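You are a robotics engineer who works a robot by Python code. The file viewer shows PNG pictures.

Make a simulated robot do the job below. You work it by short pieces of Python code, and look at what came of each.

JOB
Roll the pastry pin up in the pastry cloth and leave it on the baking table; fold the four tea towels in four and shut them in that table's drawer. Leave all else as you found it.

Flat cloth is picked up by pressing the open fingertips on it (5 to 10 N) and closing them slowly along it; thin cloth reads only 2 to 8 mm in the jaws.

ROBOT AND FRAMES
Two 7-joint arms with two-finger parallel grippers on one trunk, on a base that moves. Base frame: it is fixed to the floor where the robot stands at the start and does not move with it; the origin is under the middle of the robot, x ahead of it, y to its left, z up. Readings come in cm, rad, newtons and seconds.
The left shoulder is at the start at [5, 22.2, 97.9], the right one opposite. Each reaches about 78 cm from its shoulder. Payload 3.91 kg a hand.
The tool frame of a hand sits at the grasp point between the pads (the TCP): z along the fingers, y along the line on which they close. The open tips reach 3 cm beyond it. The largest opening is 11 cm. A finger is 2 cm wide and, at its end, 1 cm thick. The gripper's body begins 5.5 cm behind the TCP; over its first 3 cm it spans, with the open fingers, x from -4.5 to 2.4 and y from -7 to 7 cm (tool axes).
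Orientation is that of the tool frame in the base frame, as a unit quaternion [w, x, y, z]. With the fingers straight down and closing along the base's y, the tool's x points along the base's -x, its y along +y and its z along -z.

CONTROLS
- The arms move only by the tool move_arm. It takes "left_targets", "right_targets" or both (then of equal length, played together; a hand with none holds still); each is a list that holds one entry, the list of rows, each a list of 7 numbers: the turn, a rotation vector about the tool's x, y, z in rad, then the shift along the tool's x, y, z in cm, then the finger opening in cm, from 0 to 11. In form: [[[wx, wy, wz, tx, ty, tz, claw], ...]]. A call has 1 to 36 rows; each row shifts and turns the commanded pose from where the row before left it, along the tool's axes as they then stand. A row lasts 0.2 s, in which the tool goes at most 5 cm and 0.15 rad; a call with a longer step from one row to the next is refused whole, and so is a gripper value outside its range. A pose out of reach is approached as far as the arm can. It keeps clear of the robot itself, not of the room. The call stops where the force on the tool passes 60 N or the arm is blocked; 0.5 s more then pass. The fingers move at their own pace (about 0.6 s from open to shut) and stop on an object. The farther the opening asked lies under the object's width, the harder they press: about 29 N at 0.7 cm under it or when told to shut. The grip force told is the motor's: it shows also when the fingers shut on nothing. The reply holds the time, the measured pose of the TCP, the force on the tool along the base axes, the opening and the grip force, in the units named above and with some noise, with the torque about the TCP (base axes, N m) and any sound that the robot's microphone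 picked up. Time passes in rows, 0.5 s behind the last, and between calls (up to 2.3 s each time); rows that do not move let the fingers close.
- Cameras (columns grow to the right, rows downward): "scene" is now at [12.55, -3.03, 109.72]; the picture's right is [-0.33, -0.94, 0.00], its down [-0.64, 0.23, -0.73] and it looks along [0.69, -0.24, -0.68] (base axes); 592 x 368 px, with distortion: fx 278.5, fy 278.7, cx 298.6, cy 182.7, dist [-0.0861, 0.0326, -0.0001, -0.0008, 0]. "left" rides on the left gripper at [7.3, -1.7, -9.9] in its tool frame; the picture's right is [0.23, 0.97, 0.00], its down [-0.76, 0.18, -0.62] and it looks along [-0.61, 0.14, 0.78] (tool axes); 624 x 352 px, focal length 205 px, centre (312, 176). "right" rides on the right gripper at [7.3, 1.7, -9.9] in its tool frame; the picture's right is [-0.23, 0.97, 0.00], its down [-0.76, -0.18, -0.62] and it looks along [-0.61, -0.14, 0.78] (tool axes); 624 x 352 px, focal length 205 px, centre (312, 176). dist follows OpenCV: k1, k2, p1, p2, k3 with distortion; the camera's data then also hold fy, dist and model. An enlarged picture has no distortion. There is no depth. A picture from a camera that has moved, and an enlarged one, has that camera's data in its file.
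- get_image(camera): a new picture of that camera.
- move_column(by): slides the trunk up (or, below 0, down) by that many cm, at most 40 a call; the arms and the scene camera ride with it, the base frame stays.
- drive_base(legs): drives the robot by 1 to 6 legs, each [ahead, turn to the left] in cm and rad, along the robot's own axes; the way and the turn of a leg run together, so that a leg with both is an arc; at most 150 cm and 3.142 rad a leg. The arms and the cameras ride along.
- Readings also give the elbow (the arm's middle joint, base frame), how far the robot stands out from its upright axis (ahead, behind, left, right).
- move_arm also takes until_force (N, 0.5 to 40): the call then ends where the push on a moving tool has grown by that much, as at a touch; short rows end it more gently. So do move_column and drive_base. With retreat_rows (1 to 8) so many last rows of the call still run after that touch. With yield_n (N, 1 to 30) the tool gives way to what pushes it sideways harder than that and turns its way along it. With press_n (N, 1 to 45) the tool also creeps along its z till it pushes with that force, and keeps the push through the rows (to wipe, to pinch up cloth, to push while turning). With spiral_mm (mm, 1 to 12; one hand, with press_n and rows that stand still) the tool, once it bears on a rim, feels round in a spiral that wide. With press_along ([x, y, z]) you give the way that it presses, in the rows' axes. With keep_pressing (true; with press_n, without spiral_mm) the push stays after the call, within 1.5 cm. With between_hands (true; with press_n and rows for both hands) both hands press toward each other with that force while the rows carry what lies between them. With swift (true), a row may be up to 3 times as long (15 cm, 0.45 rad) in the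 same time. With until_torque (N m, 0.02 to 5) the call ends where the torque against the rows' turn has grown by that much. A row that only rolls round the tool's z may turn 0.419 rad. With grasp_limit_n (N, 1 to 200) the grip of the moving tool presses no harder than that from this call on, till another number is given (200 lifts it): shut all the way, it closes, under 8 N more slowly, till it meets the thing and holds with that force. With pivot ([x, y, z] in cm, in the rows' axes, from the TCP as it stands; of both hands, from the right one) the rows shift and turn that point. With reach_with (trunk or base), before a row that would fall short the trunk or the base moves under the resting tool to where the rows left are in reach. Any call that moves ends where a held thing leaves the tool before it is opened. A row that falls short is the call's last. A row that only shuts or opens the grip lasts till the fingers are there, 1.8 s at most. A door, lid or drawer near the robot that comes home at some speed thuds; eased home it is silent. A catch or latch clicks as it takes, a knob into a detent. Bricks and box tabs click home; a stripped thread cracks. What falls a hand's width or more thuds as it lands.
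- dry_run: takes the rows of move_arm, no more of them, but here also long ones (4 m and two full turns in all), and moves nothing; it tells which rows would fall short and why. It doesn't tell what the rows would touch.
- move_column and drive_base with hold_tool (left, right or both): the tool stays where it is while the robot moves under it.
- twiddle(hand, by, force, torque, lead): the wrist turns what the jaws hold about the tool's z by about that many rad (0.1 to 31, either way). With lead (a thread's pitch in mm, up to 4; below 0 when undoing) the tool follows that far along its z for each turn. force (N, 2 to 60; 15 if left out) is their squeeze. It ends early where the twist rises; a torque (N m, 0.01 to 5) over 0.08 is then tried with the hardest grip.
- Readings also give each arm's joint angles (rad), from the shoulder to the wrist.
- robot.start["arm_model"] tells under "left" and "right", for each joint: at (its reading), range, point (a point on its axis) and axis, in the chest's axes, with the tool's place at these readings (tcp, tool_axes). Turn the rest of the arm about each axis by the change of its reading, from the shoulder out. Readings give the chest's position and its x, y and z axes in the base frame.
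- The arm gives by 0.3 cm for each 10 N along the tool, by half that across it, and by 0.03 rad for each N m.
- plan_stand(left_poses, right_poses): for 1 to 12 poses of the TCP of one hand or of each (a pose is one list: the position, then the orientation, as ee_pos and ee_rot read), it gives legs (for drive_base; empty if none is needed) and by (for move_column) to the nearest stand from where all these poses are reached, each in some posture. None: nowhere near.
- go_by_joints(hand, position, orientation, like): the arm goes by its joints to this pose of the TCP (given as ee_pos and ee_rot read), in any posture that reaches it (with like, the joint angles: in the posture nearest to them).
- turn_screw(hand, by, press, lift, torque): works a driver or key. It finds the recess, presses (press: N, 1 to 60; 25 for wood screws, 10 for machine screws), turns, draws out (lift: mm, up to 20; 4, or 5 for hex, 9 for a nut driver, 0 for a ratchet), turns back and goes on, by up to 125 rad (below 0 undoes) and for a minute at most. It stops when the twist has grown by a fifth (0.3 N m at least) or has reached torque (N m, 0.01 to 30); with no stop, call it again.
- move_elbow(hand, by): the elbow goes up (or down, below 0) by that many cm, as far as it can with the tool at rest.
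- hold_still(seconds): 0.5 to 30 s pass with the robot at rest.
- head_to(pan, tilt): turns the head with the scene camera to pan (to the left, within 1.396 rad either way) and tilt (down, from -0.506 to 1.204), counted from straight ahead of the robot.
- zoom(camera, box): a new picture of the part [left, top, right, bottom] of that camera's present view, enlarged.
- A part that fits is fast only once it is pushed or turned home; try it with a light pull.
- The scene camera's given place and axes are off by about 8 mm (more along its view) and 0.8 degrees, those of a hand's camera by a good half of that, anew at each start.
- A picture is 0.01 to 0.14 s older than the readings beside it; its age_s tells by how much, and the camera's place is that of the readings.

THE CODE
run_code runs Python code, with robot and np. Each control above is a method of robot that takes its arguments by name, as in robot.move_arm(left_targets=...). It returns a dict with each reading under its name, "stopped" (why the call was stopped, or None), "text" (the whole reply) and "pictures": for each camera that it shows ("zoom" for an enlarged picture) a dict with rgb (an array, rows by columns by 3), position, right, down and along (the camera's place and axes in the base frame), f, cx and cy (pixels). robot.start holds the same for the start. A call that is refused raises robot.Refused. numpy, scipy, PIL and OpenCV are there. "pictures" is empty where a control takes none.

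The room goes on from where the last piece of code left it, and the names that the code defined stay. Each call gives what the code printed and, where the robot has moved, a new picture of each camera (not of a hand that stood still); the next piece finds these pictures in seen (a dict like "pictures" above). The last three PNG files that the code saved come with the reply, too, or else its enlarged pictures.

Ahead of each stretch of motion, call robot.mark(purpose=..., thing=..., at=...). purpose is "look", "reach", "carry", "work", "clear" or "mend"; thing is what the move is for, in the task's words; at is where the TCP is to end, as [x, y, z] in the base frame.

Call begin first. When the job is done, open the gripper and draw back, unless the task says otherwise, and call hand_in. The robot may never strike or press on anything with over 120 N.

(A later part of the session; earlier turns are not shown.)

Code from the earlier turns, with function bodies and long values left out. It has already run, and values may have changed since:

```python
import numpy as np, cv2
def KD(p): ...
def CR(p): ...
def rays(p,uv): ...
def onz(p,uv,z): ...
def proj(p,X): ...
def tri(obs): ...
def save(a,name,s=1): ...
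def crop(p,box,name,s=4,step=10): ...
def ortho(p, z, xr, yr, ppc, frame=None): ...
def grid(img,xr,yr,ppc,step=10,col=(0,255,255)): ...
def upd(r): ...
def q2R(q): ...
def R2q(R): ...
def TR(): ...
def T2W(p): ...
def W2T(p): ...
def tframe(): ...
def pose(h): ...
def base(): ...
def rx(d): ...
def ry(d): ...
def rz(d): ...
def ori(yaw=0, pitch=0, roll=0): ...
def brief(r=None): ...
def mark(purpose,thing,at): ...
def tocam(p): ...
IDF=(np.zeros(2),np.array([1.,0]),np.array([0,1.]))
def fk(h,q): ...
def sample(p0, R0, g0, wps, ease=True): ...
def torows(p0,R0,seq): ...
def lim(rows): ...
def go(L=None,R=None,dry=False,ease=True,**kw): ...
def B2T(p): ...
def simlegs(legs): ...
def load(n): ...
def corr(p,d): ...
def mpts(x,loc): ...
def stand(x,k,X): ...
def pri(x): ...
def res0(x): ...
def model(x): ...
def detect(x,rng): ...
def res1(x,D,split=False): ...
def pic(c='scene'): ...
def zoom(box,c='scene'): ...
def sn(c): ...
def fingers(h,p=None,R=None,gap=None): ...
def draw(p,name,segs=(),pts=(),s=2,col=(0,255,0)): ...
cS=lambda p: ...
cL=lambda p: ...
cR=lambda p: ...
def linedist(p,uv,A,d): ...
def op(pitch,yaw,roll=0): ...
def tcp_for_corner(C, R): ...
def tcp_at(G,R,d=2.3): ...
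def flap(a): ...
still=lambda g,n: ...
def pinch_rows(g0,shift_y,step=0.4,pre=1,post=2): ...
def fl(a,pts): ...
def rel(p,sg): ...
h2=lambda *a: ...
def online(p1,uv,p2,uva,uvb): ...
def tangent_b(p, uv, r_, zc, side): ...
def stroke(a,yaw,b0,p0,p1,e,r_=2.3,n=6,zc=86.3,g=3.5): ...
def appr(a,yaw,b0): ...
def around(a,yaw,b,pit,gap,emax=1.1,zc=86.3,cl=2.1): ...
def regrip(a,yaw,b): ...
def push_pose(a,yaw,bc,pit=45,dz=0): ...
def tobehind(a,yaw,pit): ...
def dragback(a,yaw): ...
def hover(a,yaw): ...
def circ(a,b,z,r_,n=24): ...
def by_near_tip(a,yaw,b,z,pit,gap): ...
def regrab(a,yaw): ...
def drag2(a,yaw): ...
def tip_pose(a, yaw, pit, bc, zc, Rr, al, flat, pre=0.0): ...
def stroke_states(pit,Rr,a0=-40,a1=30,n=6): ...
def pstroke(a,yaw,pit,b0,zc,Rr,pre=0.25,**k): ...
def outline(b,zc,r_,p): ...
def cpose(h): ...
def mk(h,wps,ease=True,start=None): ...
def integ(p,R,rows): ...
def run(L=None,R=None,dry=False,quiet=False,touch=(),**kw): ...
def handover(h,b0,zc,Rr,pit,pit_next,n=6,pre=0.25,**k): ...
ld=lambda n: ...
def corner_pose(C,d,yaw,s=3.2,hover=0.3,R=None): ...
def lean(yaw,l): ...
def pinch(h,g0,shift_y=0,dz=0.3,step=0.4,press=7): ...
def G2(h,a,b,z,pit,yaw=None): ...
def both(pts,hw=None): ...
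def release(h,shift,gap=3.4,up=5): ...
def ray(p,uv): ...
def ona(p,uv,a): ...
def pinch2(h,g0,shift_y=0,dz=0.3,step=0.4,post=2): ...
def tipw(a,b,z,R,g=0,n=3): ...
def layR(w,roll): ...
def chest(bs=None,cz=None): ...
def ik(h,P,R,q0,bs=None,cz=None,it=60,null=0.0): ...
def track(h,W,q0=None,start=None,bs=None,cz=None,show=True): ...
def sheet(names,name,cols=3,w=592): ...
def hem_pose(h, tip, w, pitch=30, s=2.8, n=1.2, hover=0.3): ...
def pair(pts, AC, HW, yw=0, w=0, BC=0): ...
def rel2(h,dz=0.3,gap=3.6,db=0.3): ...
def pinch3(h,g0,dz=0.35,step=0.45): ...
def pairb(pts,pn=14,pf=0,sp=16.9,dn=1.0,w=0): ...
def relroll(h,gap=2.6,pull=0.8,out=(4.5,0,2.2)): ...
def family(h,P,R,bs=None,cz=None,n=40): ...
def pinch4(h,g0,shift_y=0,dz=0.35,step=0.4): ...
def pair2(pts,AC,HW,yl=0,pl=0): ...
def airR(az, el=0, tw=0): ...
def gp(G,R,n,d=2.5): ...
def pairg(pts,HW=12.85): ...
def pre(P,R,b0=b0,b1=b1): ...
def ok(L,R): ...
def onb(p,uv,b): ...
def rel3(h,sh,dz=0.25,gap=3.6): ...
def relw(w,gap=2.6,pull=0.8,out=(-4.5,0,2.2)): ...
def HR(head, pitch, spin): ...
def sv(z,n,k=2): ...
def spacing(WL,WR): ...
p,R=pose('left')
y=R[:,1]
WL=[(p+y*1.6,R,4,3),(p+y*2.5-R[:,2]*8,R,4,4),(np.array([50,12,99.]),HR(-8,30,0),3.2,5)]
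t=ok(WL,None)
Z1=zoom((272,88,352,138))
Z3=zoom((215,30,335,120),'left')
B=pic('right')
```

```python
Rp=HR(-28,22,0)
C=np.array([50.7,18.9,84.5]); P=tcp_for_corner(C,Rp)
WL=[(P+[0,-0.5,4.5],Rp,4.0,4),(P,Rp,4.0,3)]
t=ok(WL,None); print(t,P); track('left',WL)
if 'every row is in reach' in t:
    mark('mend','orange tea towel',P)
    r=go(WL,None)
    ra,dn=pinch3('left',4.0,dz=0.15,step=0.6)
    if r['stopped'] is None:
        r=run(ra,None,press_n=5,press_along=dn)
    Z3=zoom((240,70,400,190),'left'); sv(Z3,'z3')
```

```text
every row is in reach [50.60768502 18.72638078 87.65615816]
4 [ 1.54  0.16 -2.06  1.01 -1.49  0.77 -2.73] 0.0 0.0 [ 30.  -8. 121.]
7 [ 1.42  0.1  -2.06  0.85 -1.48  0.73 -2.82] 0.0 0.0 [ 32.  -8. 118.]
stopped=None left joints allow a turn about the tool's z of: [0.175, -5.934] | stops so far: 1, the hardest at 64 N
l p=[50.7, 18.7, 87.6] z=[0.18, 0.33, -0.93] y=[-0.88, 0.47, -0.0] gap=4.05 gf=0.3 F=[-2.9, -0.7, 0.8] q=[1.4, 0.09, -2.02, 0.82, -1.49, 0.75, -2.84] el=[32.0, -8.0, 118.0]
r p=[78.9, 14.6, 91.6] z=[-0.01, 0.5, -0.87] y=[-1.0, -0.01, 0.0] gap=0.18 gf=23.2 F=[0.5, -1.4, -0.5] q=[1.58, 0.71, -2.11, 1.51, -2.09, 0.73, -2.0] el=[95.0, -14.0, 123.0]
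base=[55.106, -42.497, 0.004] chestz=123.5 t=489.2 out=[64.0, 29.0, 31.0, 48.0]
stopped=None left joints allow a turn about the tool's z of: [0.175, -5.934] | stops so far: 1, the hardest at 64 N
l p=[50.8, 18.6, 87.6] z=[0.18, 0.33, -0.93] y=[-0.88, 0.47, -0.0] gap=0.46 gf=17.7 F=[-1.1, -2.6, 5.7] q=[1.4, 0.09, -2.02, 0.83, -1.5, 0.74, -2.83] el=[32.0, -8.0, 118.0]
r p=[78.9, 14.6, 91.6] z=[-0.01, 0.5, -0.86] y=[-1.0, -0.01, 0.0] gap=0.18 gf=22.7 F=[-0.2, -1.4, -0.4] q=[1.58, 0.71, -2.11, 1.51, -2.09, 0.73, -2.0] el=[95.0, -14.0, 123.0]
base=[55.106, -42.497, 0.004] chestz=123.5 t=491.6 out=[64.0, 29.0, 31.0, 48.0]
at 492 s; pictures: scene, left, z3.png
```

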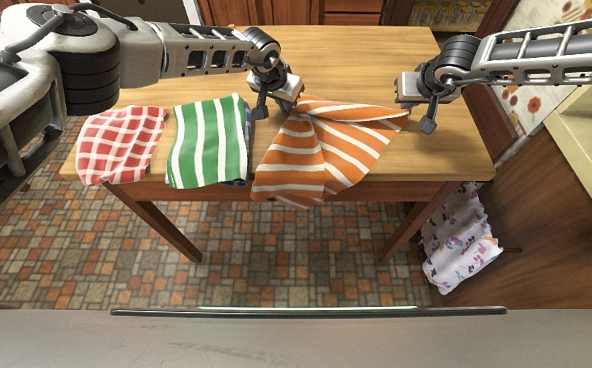

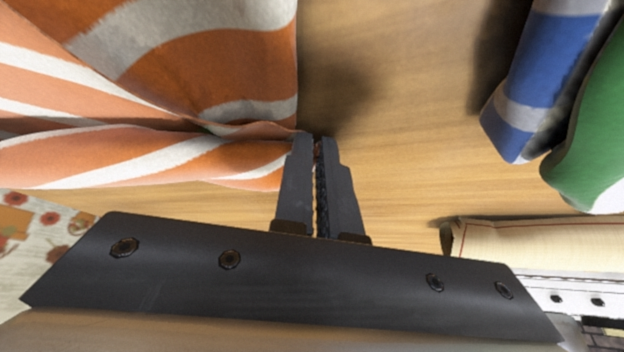

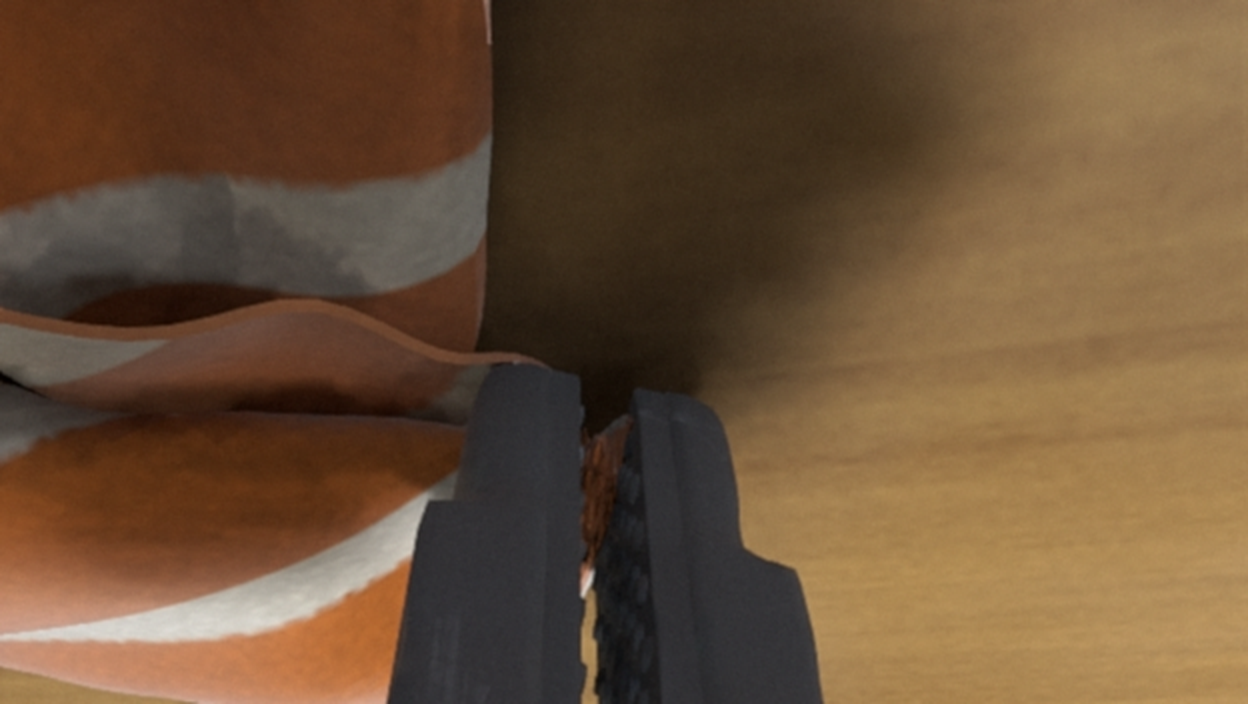

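```python
WL=[tipw(51,17,93,HR(-25,24,0),0,3),tipw(50.5,7,105,HR(-22,28,0),0,5),tipw(50,-3.5,112.5,HR(-20,30,0),0,5)]
WR=[tipw(78.5,15,100,op(30,0,0),0,3),tipw(77.5,7,114,op(30,0,0),0,5),tipw(77,-3.5,123,op(30,0,0),0,5)]
print(spacing(WL,WR)); t=ok(WL,WR); print(t); track('right',WR)
if 'every row is in reach' in t:
    mark('mend','orange tea towel',WL[-1][0])
    r=go(WL,WR)
    S=pic('scene'); draw(S,'s1.png',[],[])
```

```text
[28.2 28.3 28.4 28.5 28.5 28.4 28.4 28.5 28.6 28.7 28.8 28.9 29. ]
every row is in reach
3 [ 1.82  0.81 -2.06  1.71 -1.92  0.94 -2.08] 0.0 0.0 [ 98. -16. 128.]
8 [ 2.16  0.96 -1.94  2.02 -1.68  1.27 -2.07] 0.0 0.0 [101. -21. 133.]
13 [ 2.44  1.07 -1.78  2.23 -1.38  1.55 -2.  ] 0.0 0.0 [102. -26. 135.]
stopped=None left joints allow a turn about the tool's z of: [1.222, -4.712] | right joints allow a turn about the tool's z of: [5.061, -0.873] | stops so far: 1, the hardest at 64 N
l p=[49.4, -4.9, 114.9] z=[0.17, 0.47, -0.87] y=[-0.94, 0.34, 0.0] gap=0.46 gf=17.9 F=[-1.9, -1.6, 0.9] q=[2.25, 0.55, -1.93, 2.26, -1.64, 1.1, -1.75] el=[19.0, -17.0, 140.0]
r p=[76.8, -5.1, 125.6] z=[0.01, 0.5, -0.86] y=[-1.0, 0.0, -0.0] gap=0.18 gf=22.0 F=[-1.3, 0.3, -1.6] q=[2.42, 1.06, -1.77, 2.23, -1.4, 1.55, -1.99] el=[102.0, -27.0, 136.0]
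base=[55.106, -42.497, 0.004] chestz=123.5 t=494.7 out=[40.0, 29.0, 43.0, 54.0]
at 495 s; pictures: scene, right, left, s1.png
```

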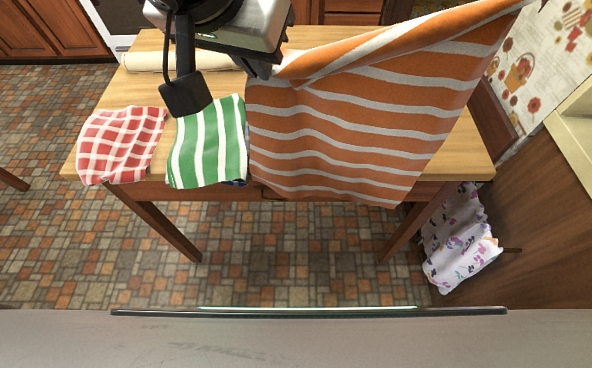

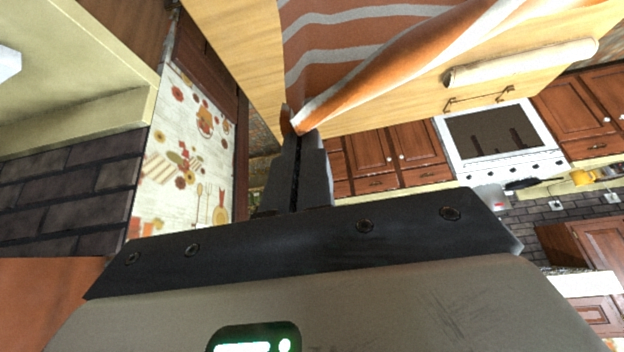

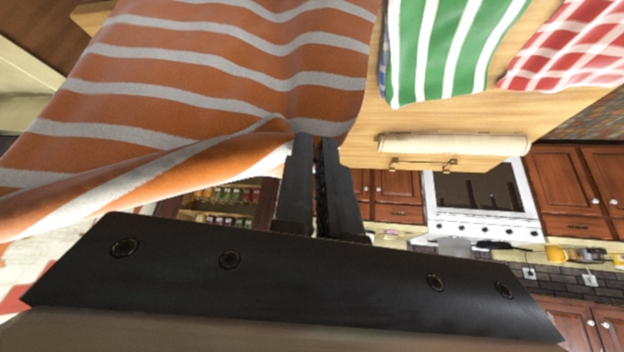

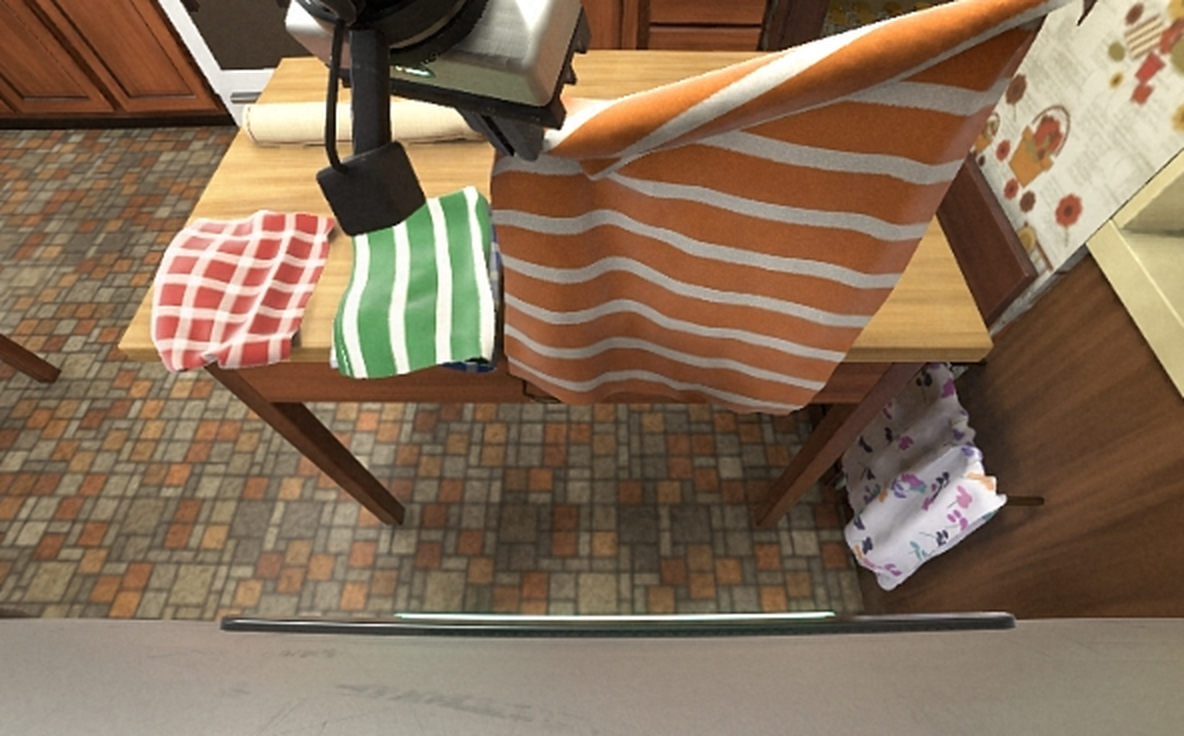

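```python
Z1=zoom((240,160,430,225)); sv(Z1,'z1'); Z2=zoom((350,175,420,220)); sv(Z2,'z2'); Z3=zoom((245,165,315,210)); sv(Z3,'z3')
```

```text
at 497 s; pictures: z1.png, z2.png, z3.png
```

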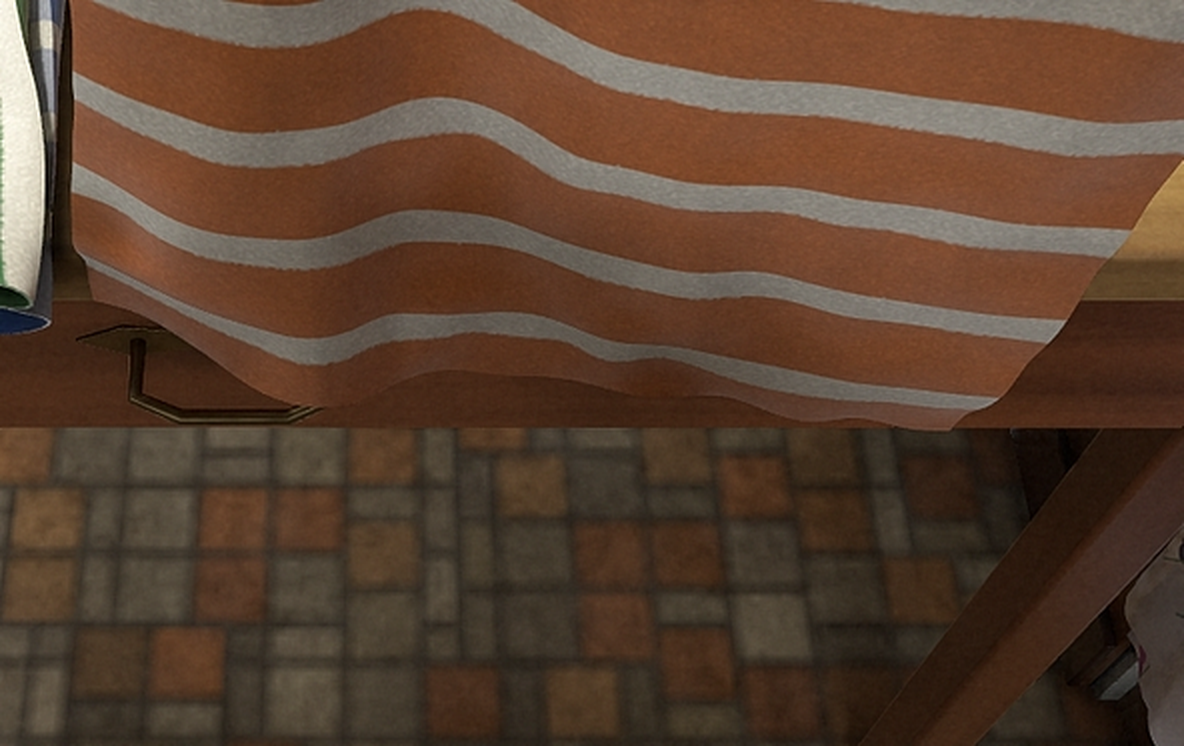

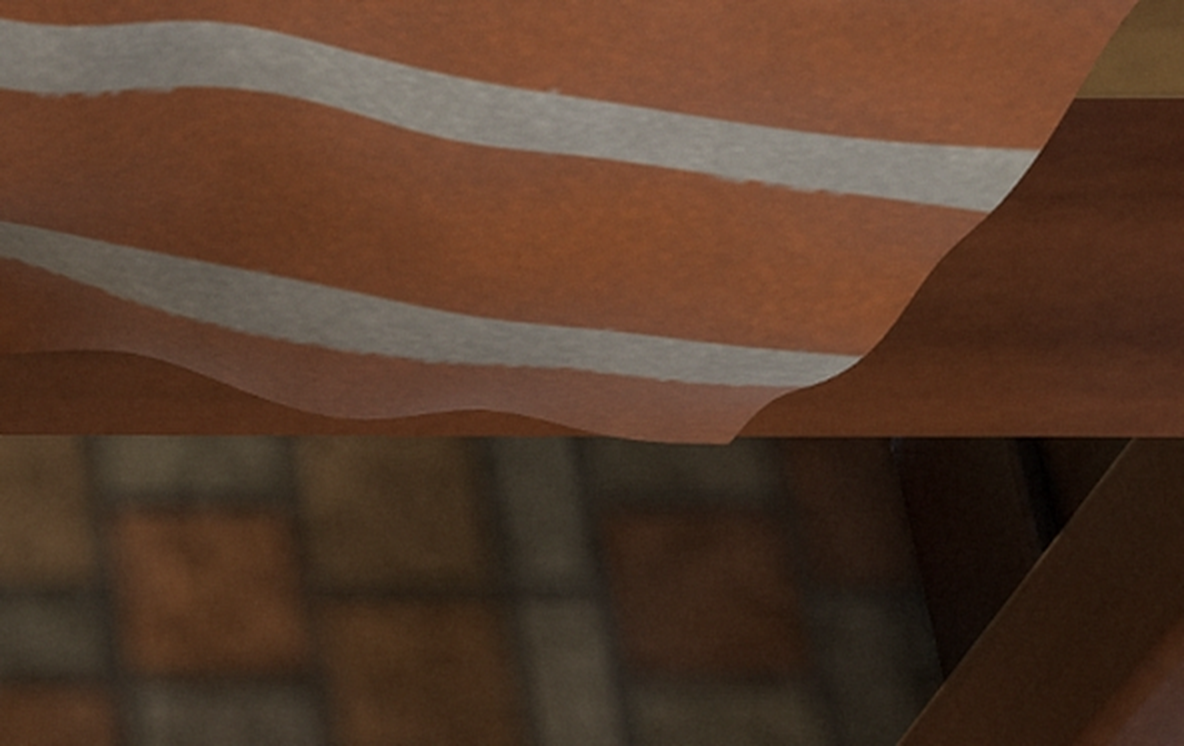

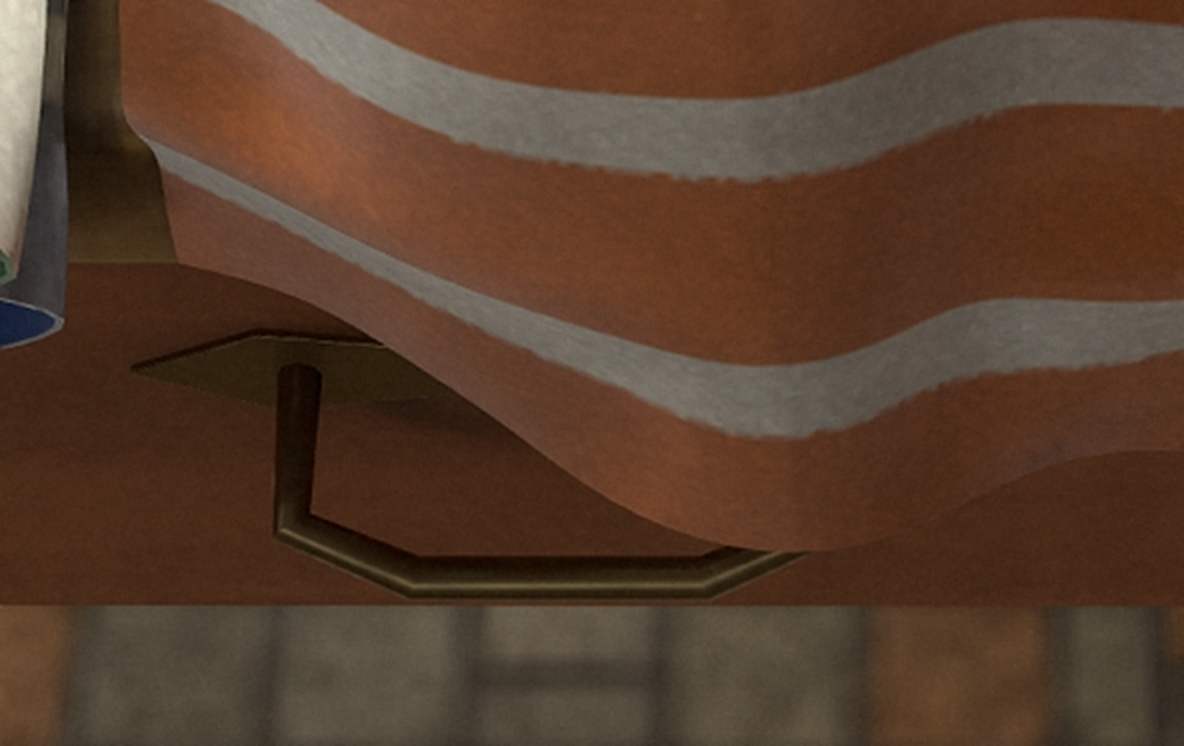

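```python
S=pic('scene'); Z0=zoom((370,0,560,220)); sv(Z0,'z0')
for u in [(1000,100),(955,175),(925,230),(895,280),(867,320),(843,358),(822,388)]: print(np.round(onb(S,(u[0]/2,u[1]/2),-3.5),1))
for u in [(1040,150),(990,212),(860,356),(805,386),(730,443)]: print(np.round(onb(Z2,(u[0]/2,u[1]/2),-3.5),1))
print(proj(S,np.array([[77,-3.5,123.]])))
```

```text
[ 77.5  -3.5 115.6]
[ 77.7  -3.5 110.3]
[ 78.1  -3.5 105.3]
[78.3 -3.5 99.8]
[78.2 -3.5 94.4]
[78.3 -3.5 88.1]
[78.2 -3.5 82.1]
[77.  -3.5 86.2]
[76.9 -3.5 84.7]
[76.4 -3.5 81. ]
[75.9 -3.5 80.2]
[75.4 -3.5 78.6]
[[544.32081503 -26.33881922]]
at 497 s; pictures: z0.png
```

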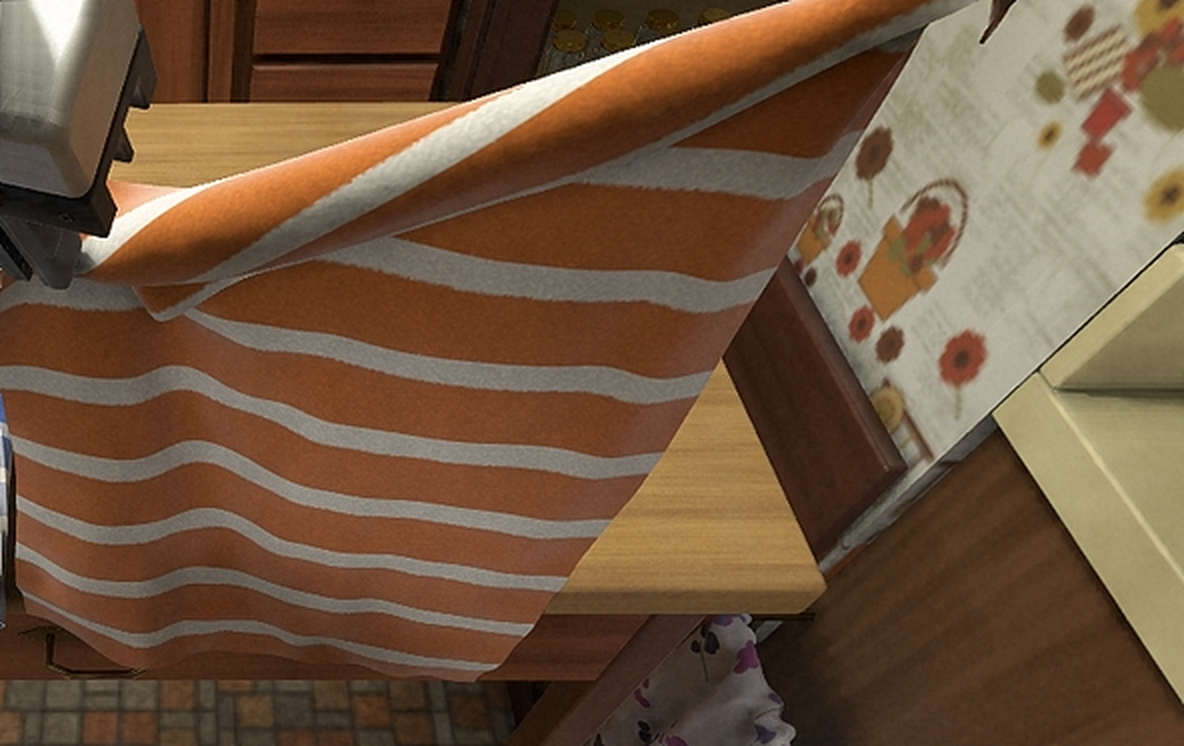

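```python
RL_=HR(-15,30,0); R30=op(30,0,0)
pts=[(3,127,3),(11.5,129,3),(16,125.5,2),(22,119,3),(26.5,112.5,3),(24,105,3),(21.5,99.5,2)]
WR=[tipw(77.5,b,z,R30,0,n) for b,z,n in pts]+[tipw(77.5,25,94,R30,0,2),tipw(77.5,28,88,R30,0,2)]
WL=[tipw(50.5,b,z-10.5,RL_,0,n) for b,z,n in pts]+[tipw(50.5,22.5,86.8,RL_,0,2),tipw(50.5,23.5,86.3,RL_,0,2)]
print(spacing(WL,WR)); t=ok(WL,WR); print(t,lim(mk('right',WR))); track('right',WR); track('left',WL)
```

```text
[29.  29.  29.  29.  29.  29.  29.  29.  29.  29.  29.  29.  29.  29.
 29.  29.  29.  29.1 29.  28.5 28.1 27.6 27.4]
every row is in reach (23, 3.84, 0.003)
3 [ 2.39  0.94 -1.77  1.92 -1.4   1.55 -2.18] 0.0 0.0 [100. -24. 137.]
6 [ 2.29  0.75 -1.79  1.53 -1.42  1.5  -2.37] 0.0 0.0 [ 96. -19. 139.]
8 [ 2.19  0.69 -1.82  1.41 -1.47  1.4  -2.43] 0.0 0.0 [ 95. -17. 137.]
11 [ 2.02  0.59 -1.86  1.22 -1.52  1.25 -2.51] 0.0 0.0 [ 92. -14. 134.]
14 [ 1.86  0.48 -1.87  1.   -1.53  1.12 -2.6 ] 0.0 0.0 [ 89. -11. 131.]
17 [ 1.79  0.58 -1.95  1.23 -1.65  0.98 -2.41] 0.0 0.0 [ 92. -12. 128.]
19 [ 1.74  0.63 -2.01  1.37 -1.78  0.89 -2.26] 0.0 0.0 [ 93. -12. 127.]
21 [ 1.58  0.5  -2.    1.08 -1.73  0.78 -2.38] 0.0 0.0 [ 90. -10. 123.]
23 [ 1.39  0.31 -1.94  0.67 -1.6   0.7  -2.64] 0.0 0.0 [ 85.  -9. 118.]
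3 [ 2.26  0.49 -1.9   1.99 -1.51  1.15 -1.92] 0.0 0.0 [ 20. -16. 140.]
6 [ 2.17  0.4  -1.9   1.62 -1.45  1.16 -2.2 ] 0.0 0.0 [ 23. -14. 139.]
8 [ 2.06  0.34 -1.93  1.45 -1.48  1.09 -2.29] 0.0 0.0 [ 25. -12. 136.]
11 [ 1.87  0.23 -1.96  1.16 -1.5   0.98 -2.44] 0.0 0.0 [ 28.  -9. 131.]
14 [ 1.68  0.1  -1.96  0.82 -1.48  0.9  -2.63] 0.0 0.0 [ 32.  -8. 126.]
17 [ 1.6   0.13 -2.06  0.96 -1.61  0.76 -2.45] 0.0 0.0 [ 31.  -8. 123.]
19 [ 1.54  0.14 -2.14  1.04 -1.74  0.66 -2.27] 0.0 0.0 [ 30.  -8. 122.]
21 [ 1.47  0.1  -2.13  0.91 -1.7   0.64 -2.36] 0.0 0.0 [ 32.  -8. 119.]
23 [ 1.43  0.07 -2.1   0.8  -1.65  0.64 -2.46] 0.0 0.0 [ 32.  -8. 118.]
at 497 s; pictures: scene
```

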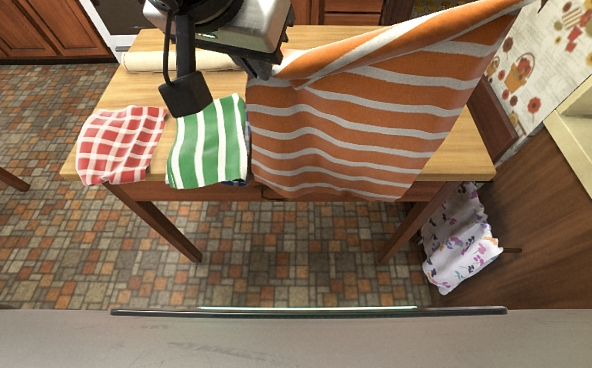

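```python
mark('mend','orange tea towel',WR[4][0])
r=go(WL[:5],WR[:5])
S=pic('scene'); draw(S,'s1.png',[],[])
save(grid(ortho(S,84.2,(35,90),(-6,36),16,IDF),(35,90),(-6,36),16,2),'o1.png')
```

```text
stopped=None left joints allow a turn about the tool's z of: [0.349, -5.76] | right joints allow a turn about the tool's z of: [5.585, -0.349] | stops so far: 1, the hardest at 64 N
l p=[50.1, 25.0, 104.5] z=[0.13, 0.48, -0.87] y=[-0.97, 0.26, -0.0] gap=0.46 gf=17.0 F=[-0.6, -2.8, 2.0] q=[1.66, 0.09, -1.93, 0.79, -1.5, 0.92, -2.65] el=[32.0, -8.0, 125.0]
r p=[77.5, 25.0, 115.0] z=[-0.0, 0.5, -0.87] y=[-1.0, -0.0, -0.0] gap=0.18 gf=22.3 F=[0.8, -1.4, 0.1] q=[1.85, 0.47, -1.86, 0.96, -1.52, 1.12, -2.62] el=[89.0, -11.0, 130.0]
base=[55.106, -42.497, 0.004] chestz=123.5 t=500.5 out=[70.0, 29.0, 30.0, 41.0]
at 501 s; pictures: scene, right, left, s1.png, o1.png
```

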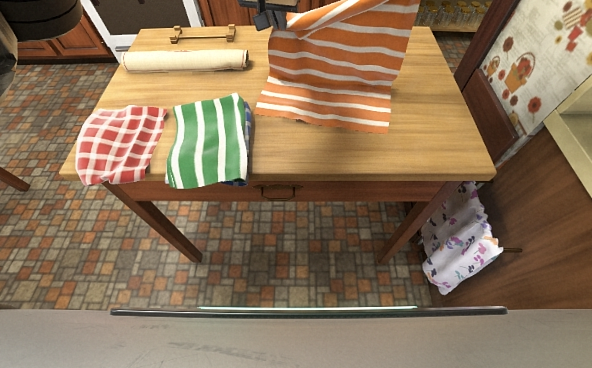

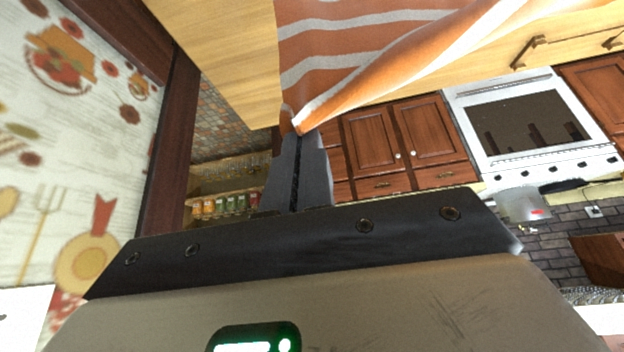

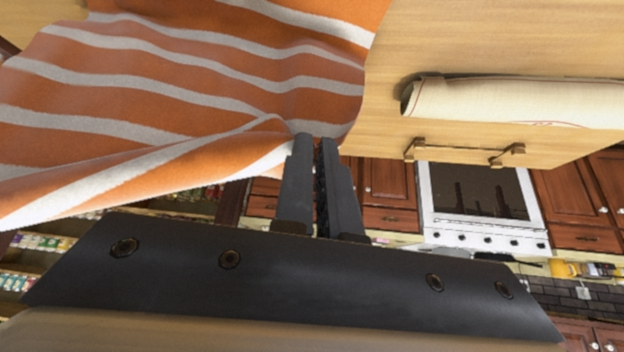

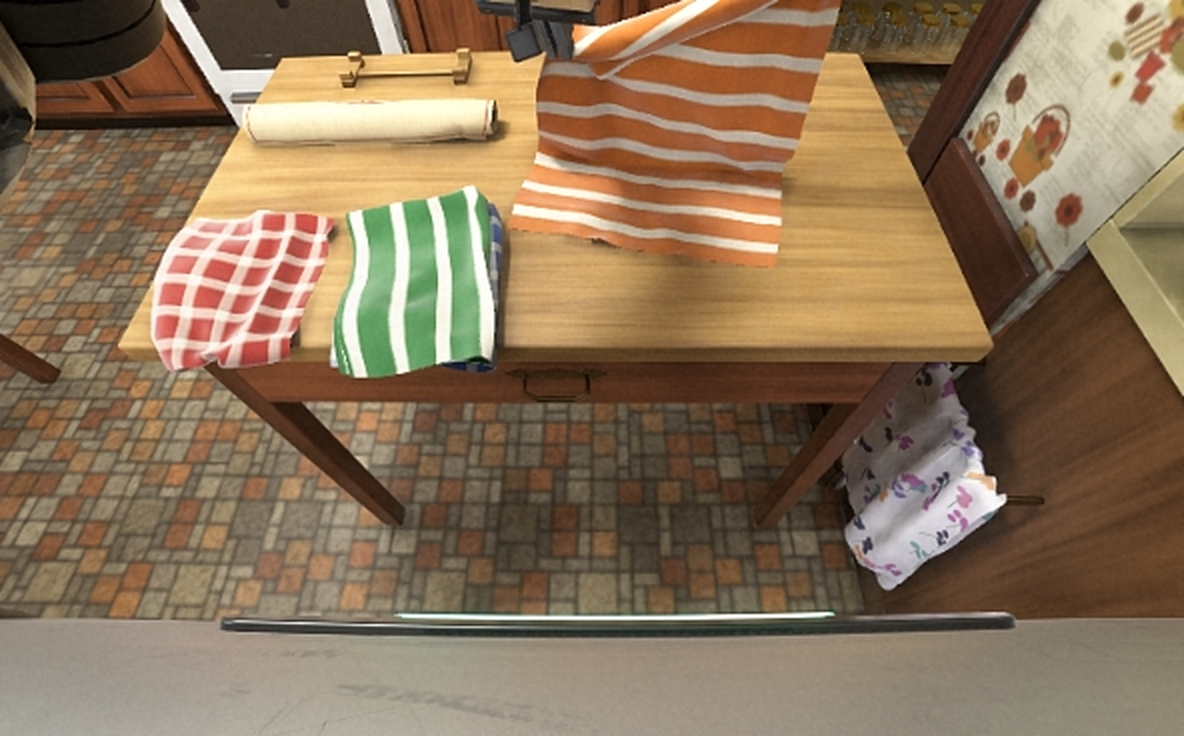

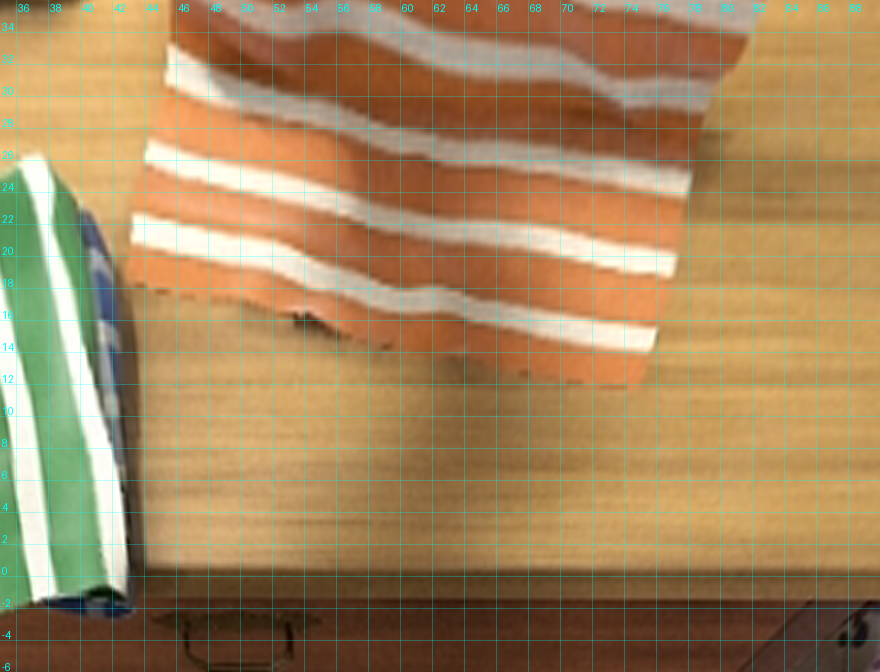

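```python
Z0=zoom((245,0,435,145)); sv(Z0,'z0')
for u in [(836,20),(820,64),(808,104),(800,143)]: print(np.round(onb(S,(u[0]/2,u[1]/2),27),1))
Z1=zoom((248,90,318,135)); sv(Z1,'z1'); Z2=zoom((335,100,405,145)); sv(Z2,'z2')
```

```text
[ 79.   27.  105.1]
[ 78.8  27.  100.4]
[78.9 27.  95.5]
[79.5 27.  90.1]
at 502 s; pictures: z0.png, z1.png, z2.png
```

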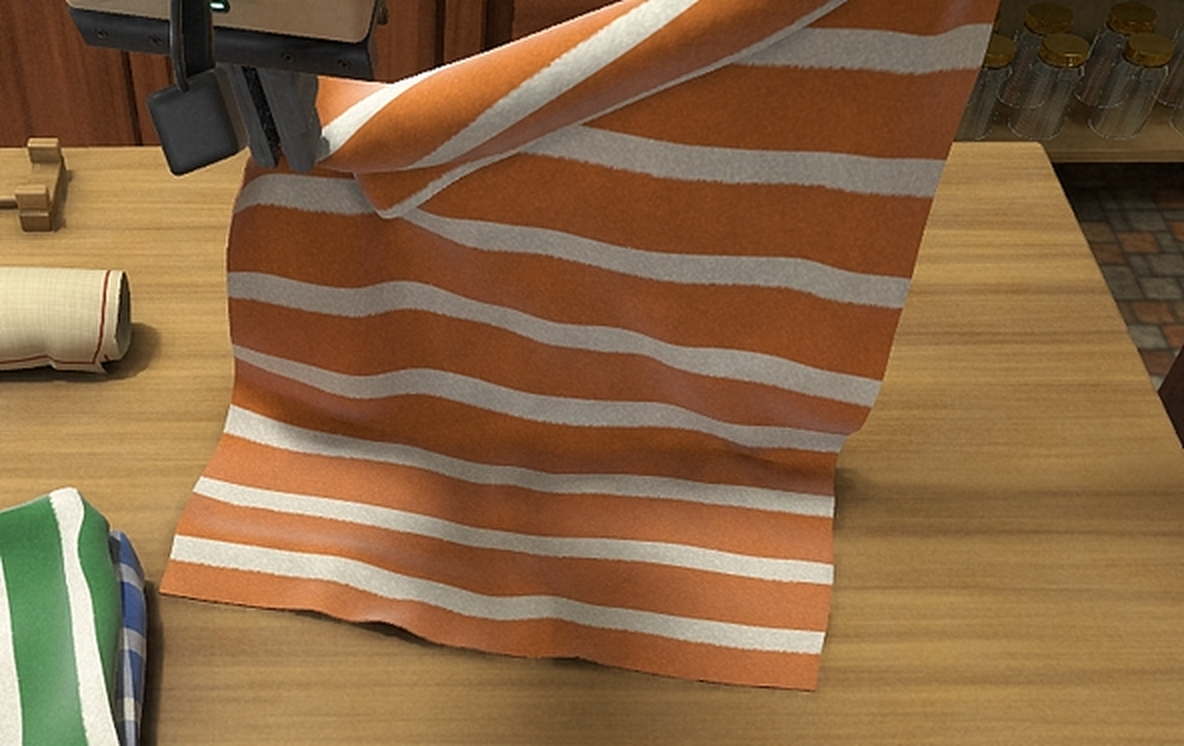

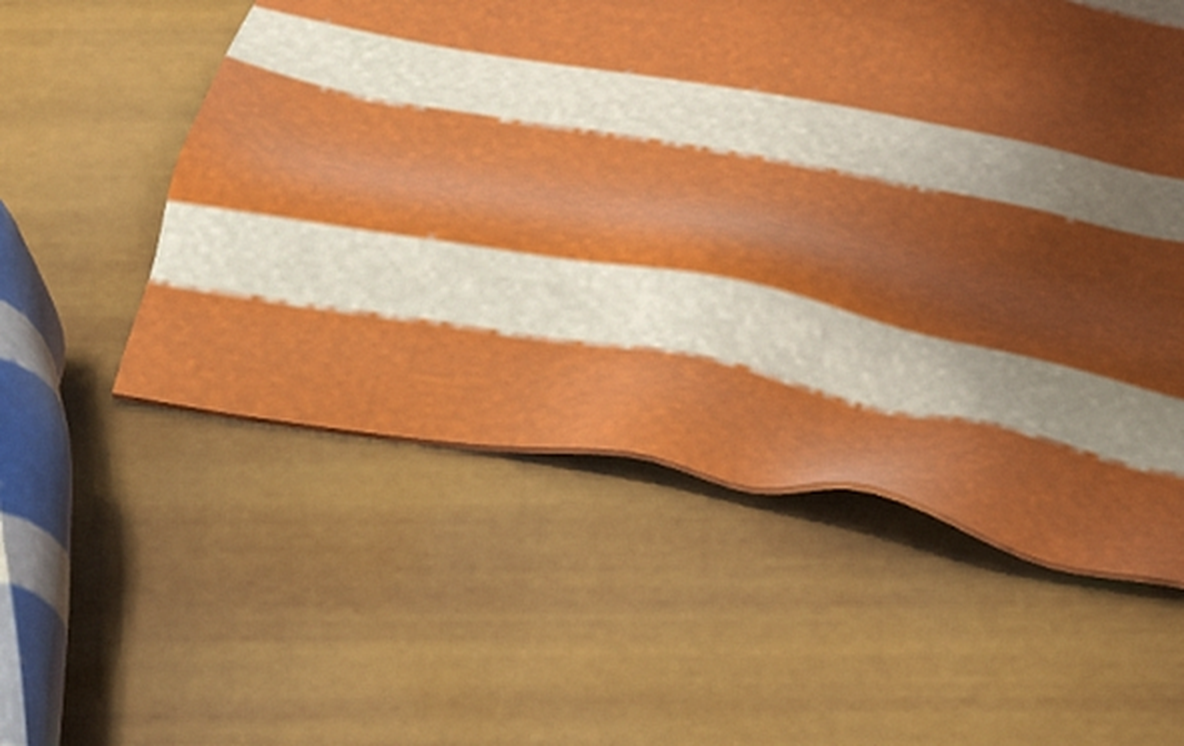

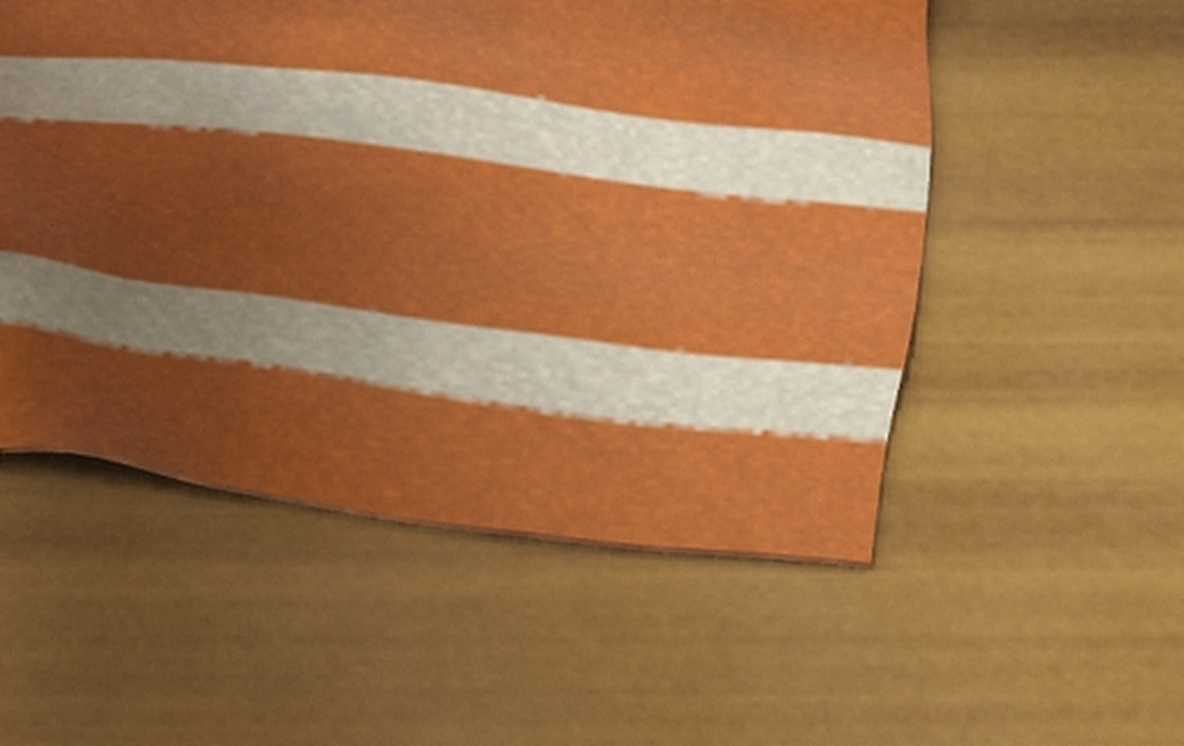

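```python
RL_=HR(-12,33,0); R30=op(33,0,0)
PL,RL=hem_pose('left',(42.8,18.3),-8,pitch=22); PR,RR=hem_pose('right',(74.8,11.8),-6)
WR=[tipw(77.5,27.5,102,R30,0,3),tipw(77.5,28,94,R30,0,2),tipw(77.8,28,88,R30,0,2),tipw(77.8,28,88,R30,3.2,2),tipw(78.5,26,94,R30,3.2,2),(PR+[0.5,-2,7],RR,3.2,5)]
WL=[tipw(50.5,27.5,93,RL_,0,3),tipw(50.5,28,89,RL_,0,2),tipw(50.2,28,87.5,RL_,0,2),tipw(50.2,28,87.5,RL_,3.2,2),tipw(49,26,93,RL_,3.2,2),(PL+[0.3,-2,7],RL,3.2,5)]
t=ok(WL,WR); print(t,lim(mk('right',WR)),spacing(WL,WR))
if 'every row is in reach' in t:
    mark('mend','orange tea towel',WL[-1][0])
    r=go(WL,WR)
    A=pic('left'); B=pic('right'); S=pic('scene'); draw(S,'s1.png',[],[])
    save(grid(ortho(A,84.2,(38,62),(12,30),36,IDF),(38,62),(12,30),36,1),'o1.png')
    save(grid(ortho(B,84.2,(60,84),(6,24),36,IDF),(60,84),(6,24),36,1),'o2.png')
```

```text
every row is in reach (16, 4.09, 0.032) [28.9 28.8 28.5 28.  27.5 27.4 27.6 27.6 27.6 28.4 29.5 29.6 29.1 28.3
 27.6 27.2]
stopped=None left joints allow a turn about the tool's z of: [0.698, -5.236] | right joints allow a turn about the tool's z of: [5.411, -1.571] | stops so far: 1, the hardest at 64 N
l p=[46.0, 16.9, 94.6] z=[0.05, 0.37, -0.93] y=[-0.99, 0.14, 0.0] gap=3.15 gf=0.1 F=[-2.1, -1.2, 0.8] q=[1.65, 0.26, -2.13, 1.22, -1.64, 0.84, -2.22] el=[26.0, -8.0, 125.0]
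r p=[72.4, 10.6, 94.6] z=[0.05, 0.5, -0.86] y=[-0.99, 0.11, 0.0] gap=3.19 gf=0.0 F=[-0.1, -0.3, 1.3] q=[1.66, 0.62, -2.11, 1.73, -2.18, 0.97, -1.61] el=[93.0, -12.0, 125.0]
base=[55.106, -42.497, 0.004] chestz=123.5 t=505.4 out=[62.0, 29.0, 36.0, 45.0]
at 505 s; pictures: scene, right, left, s1.png, o1.png, o2.png
```

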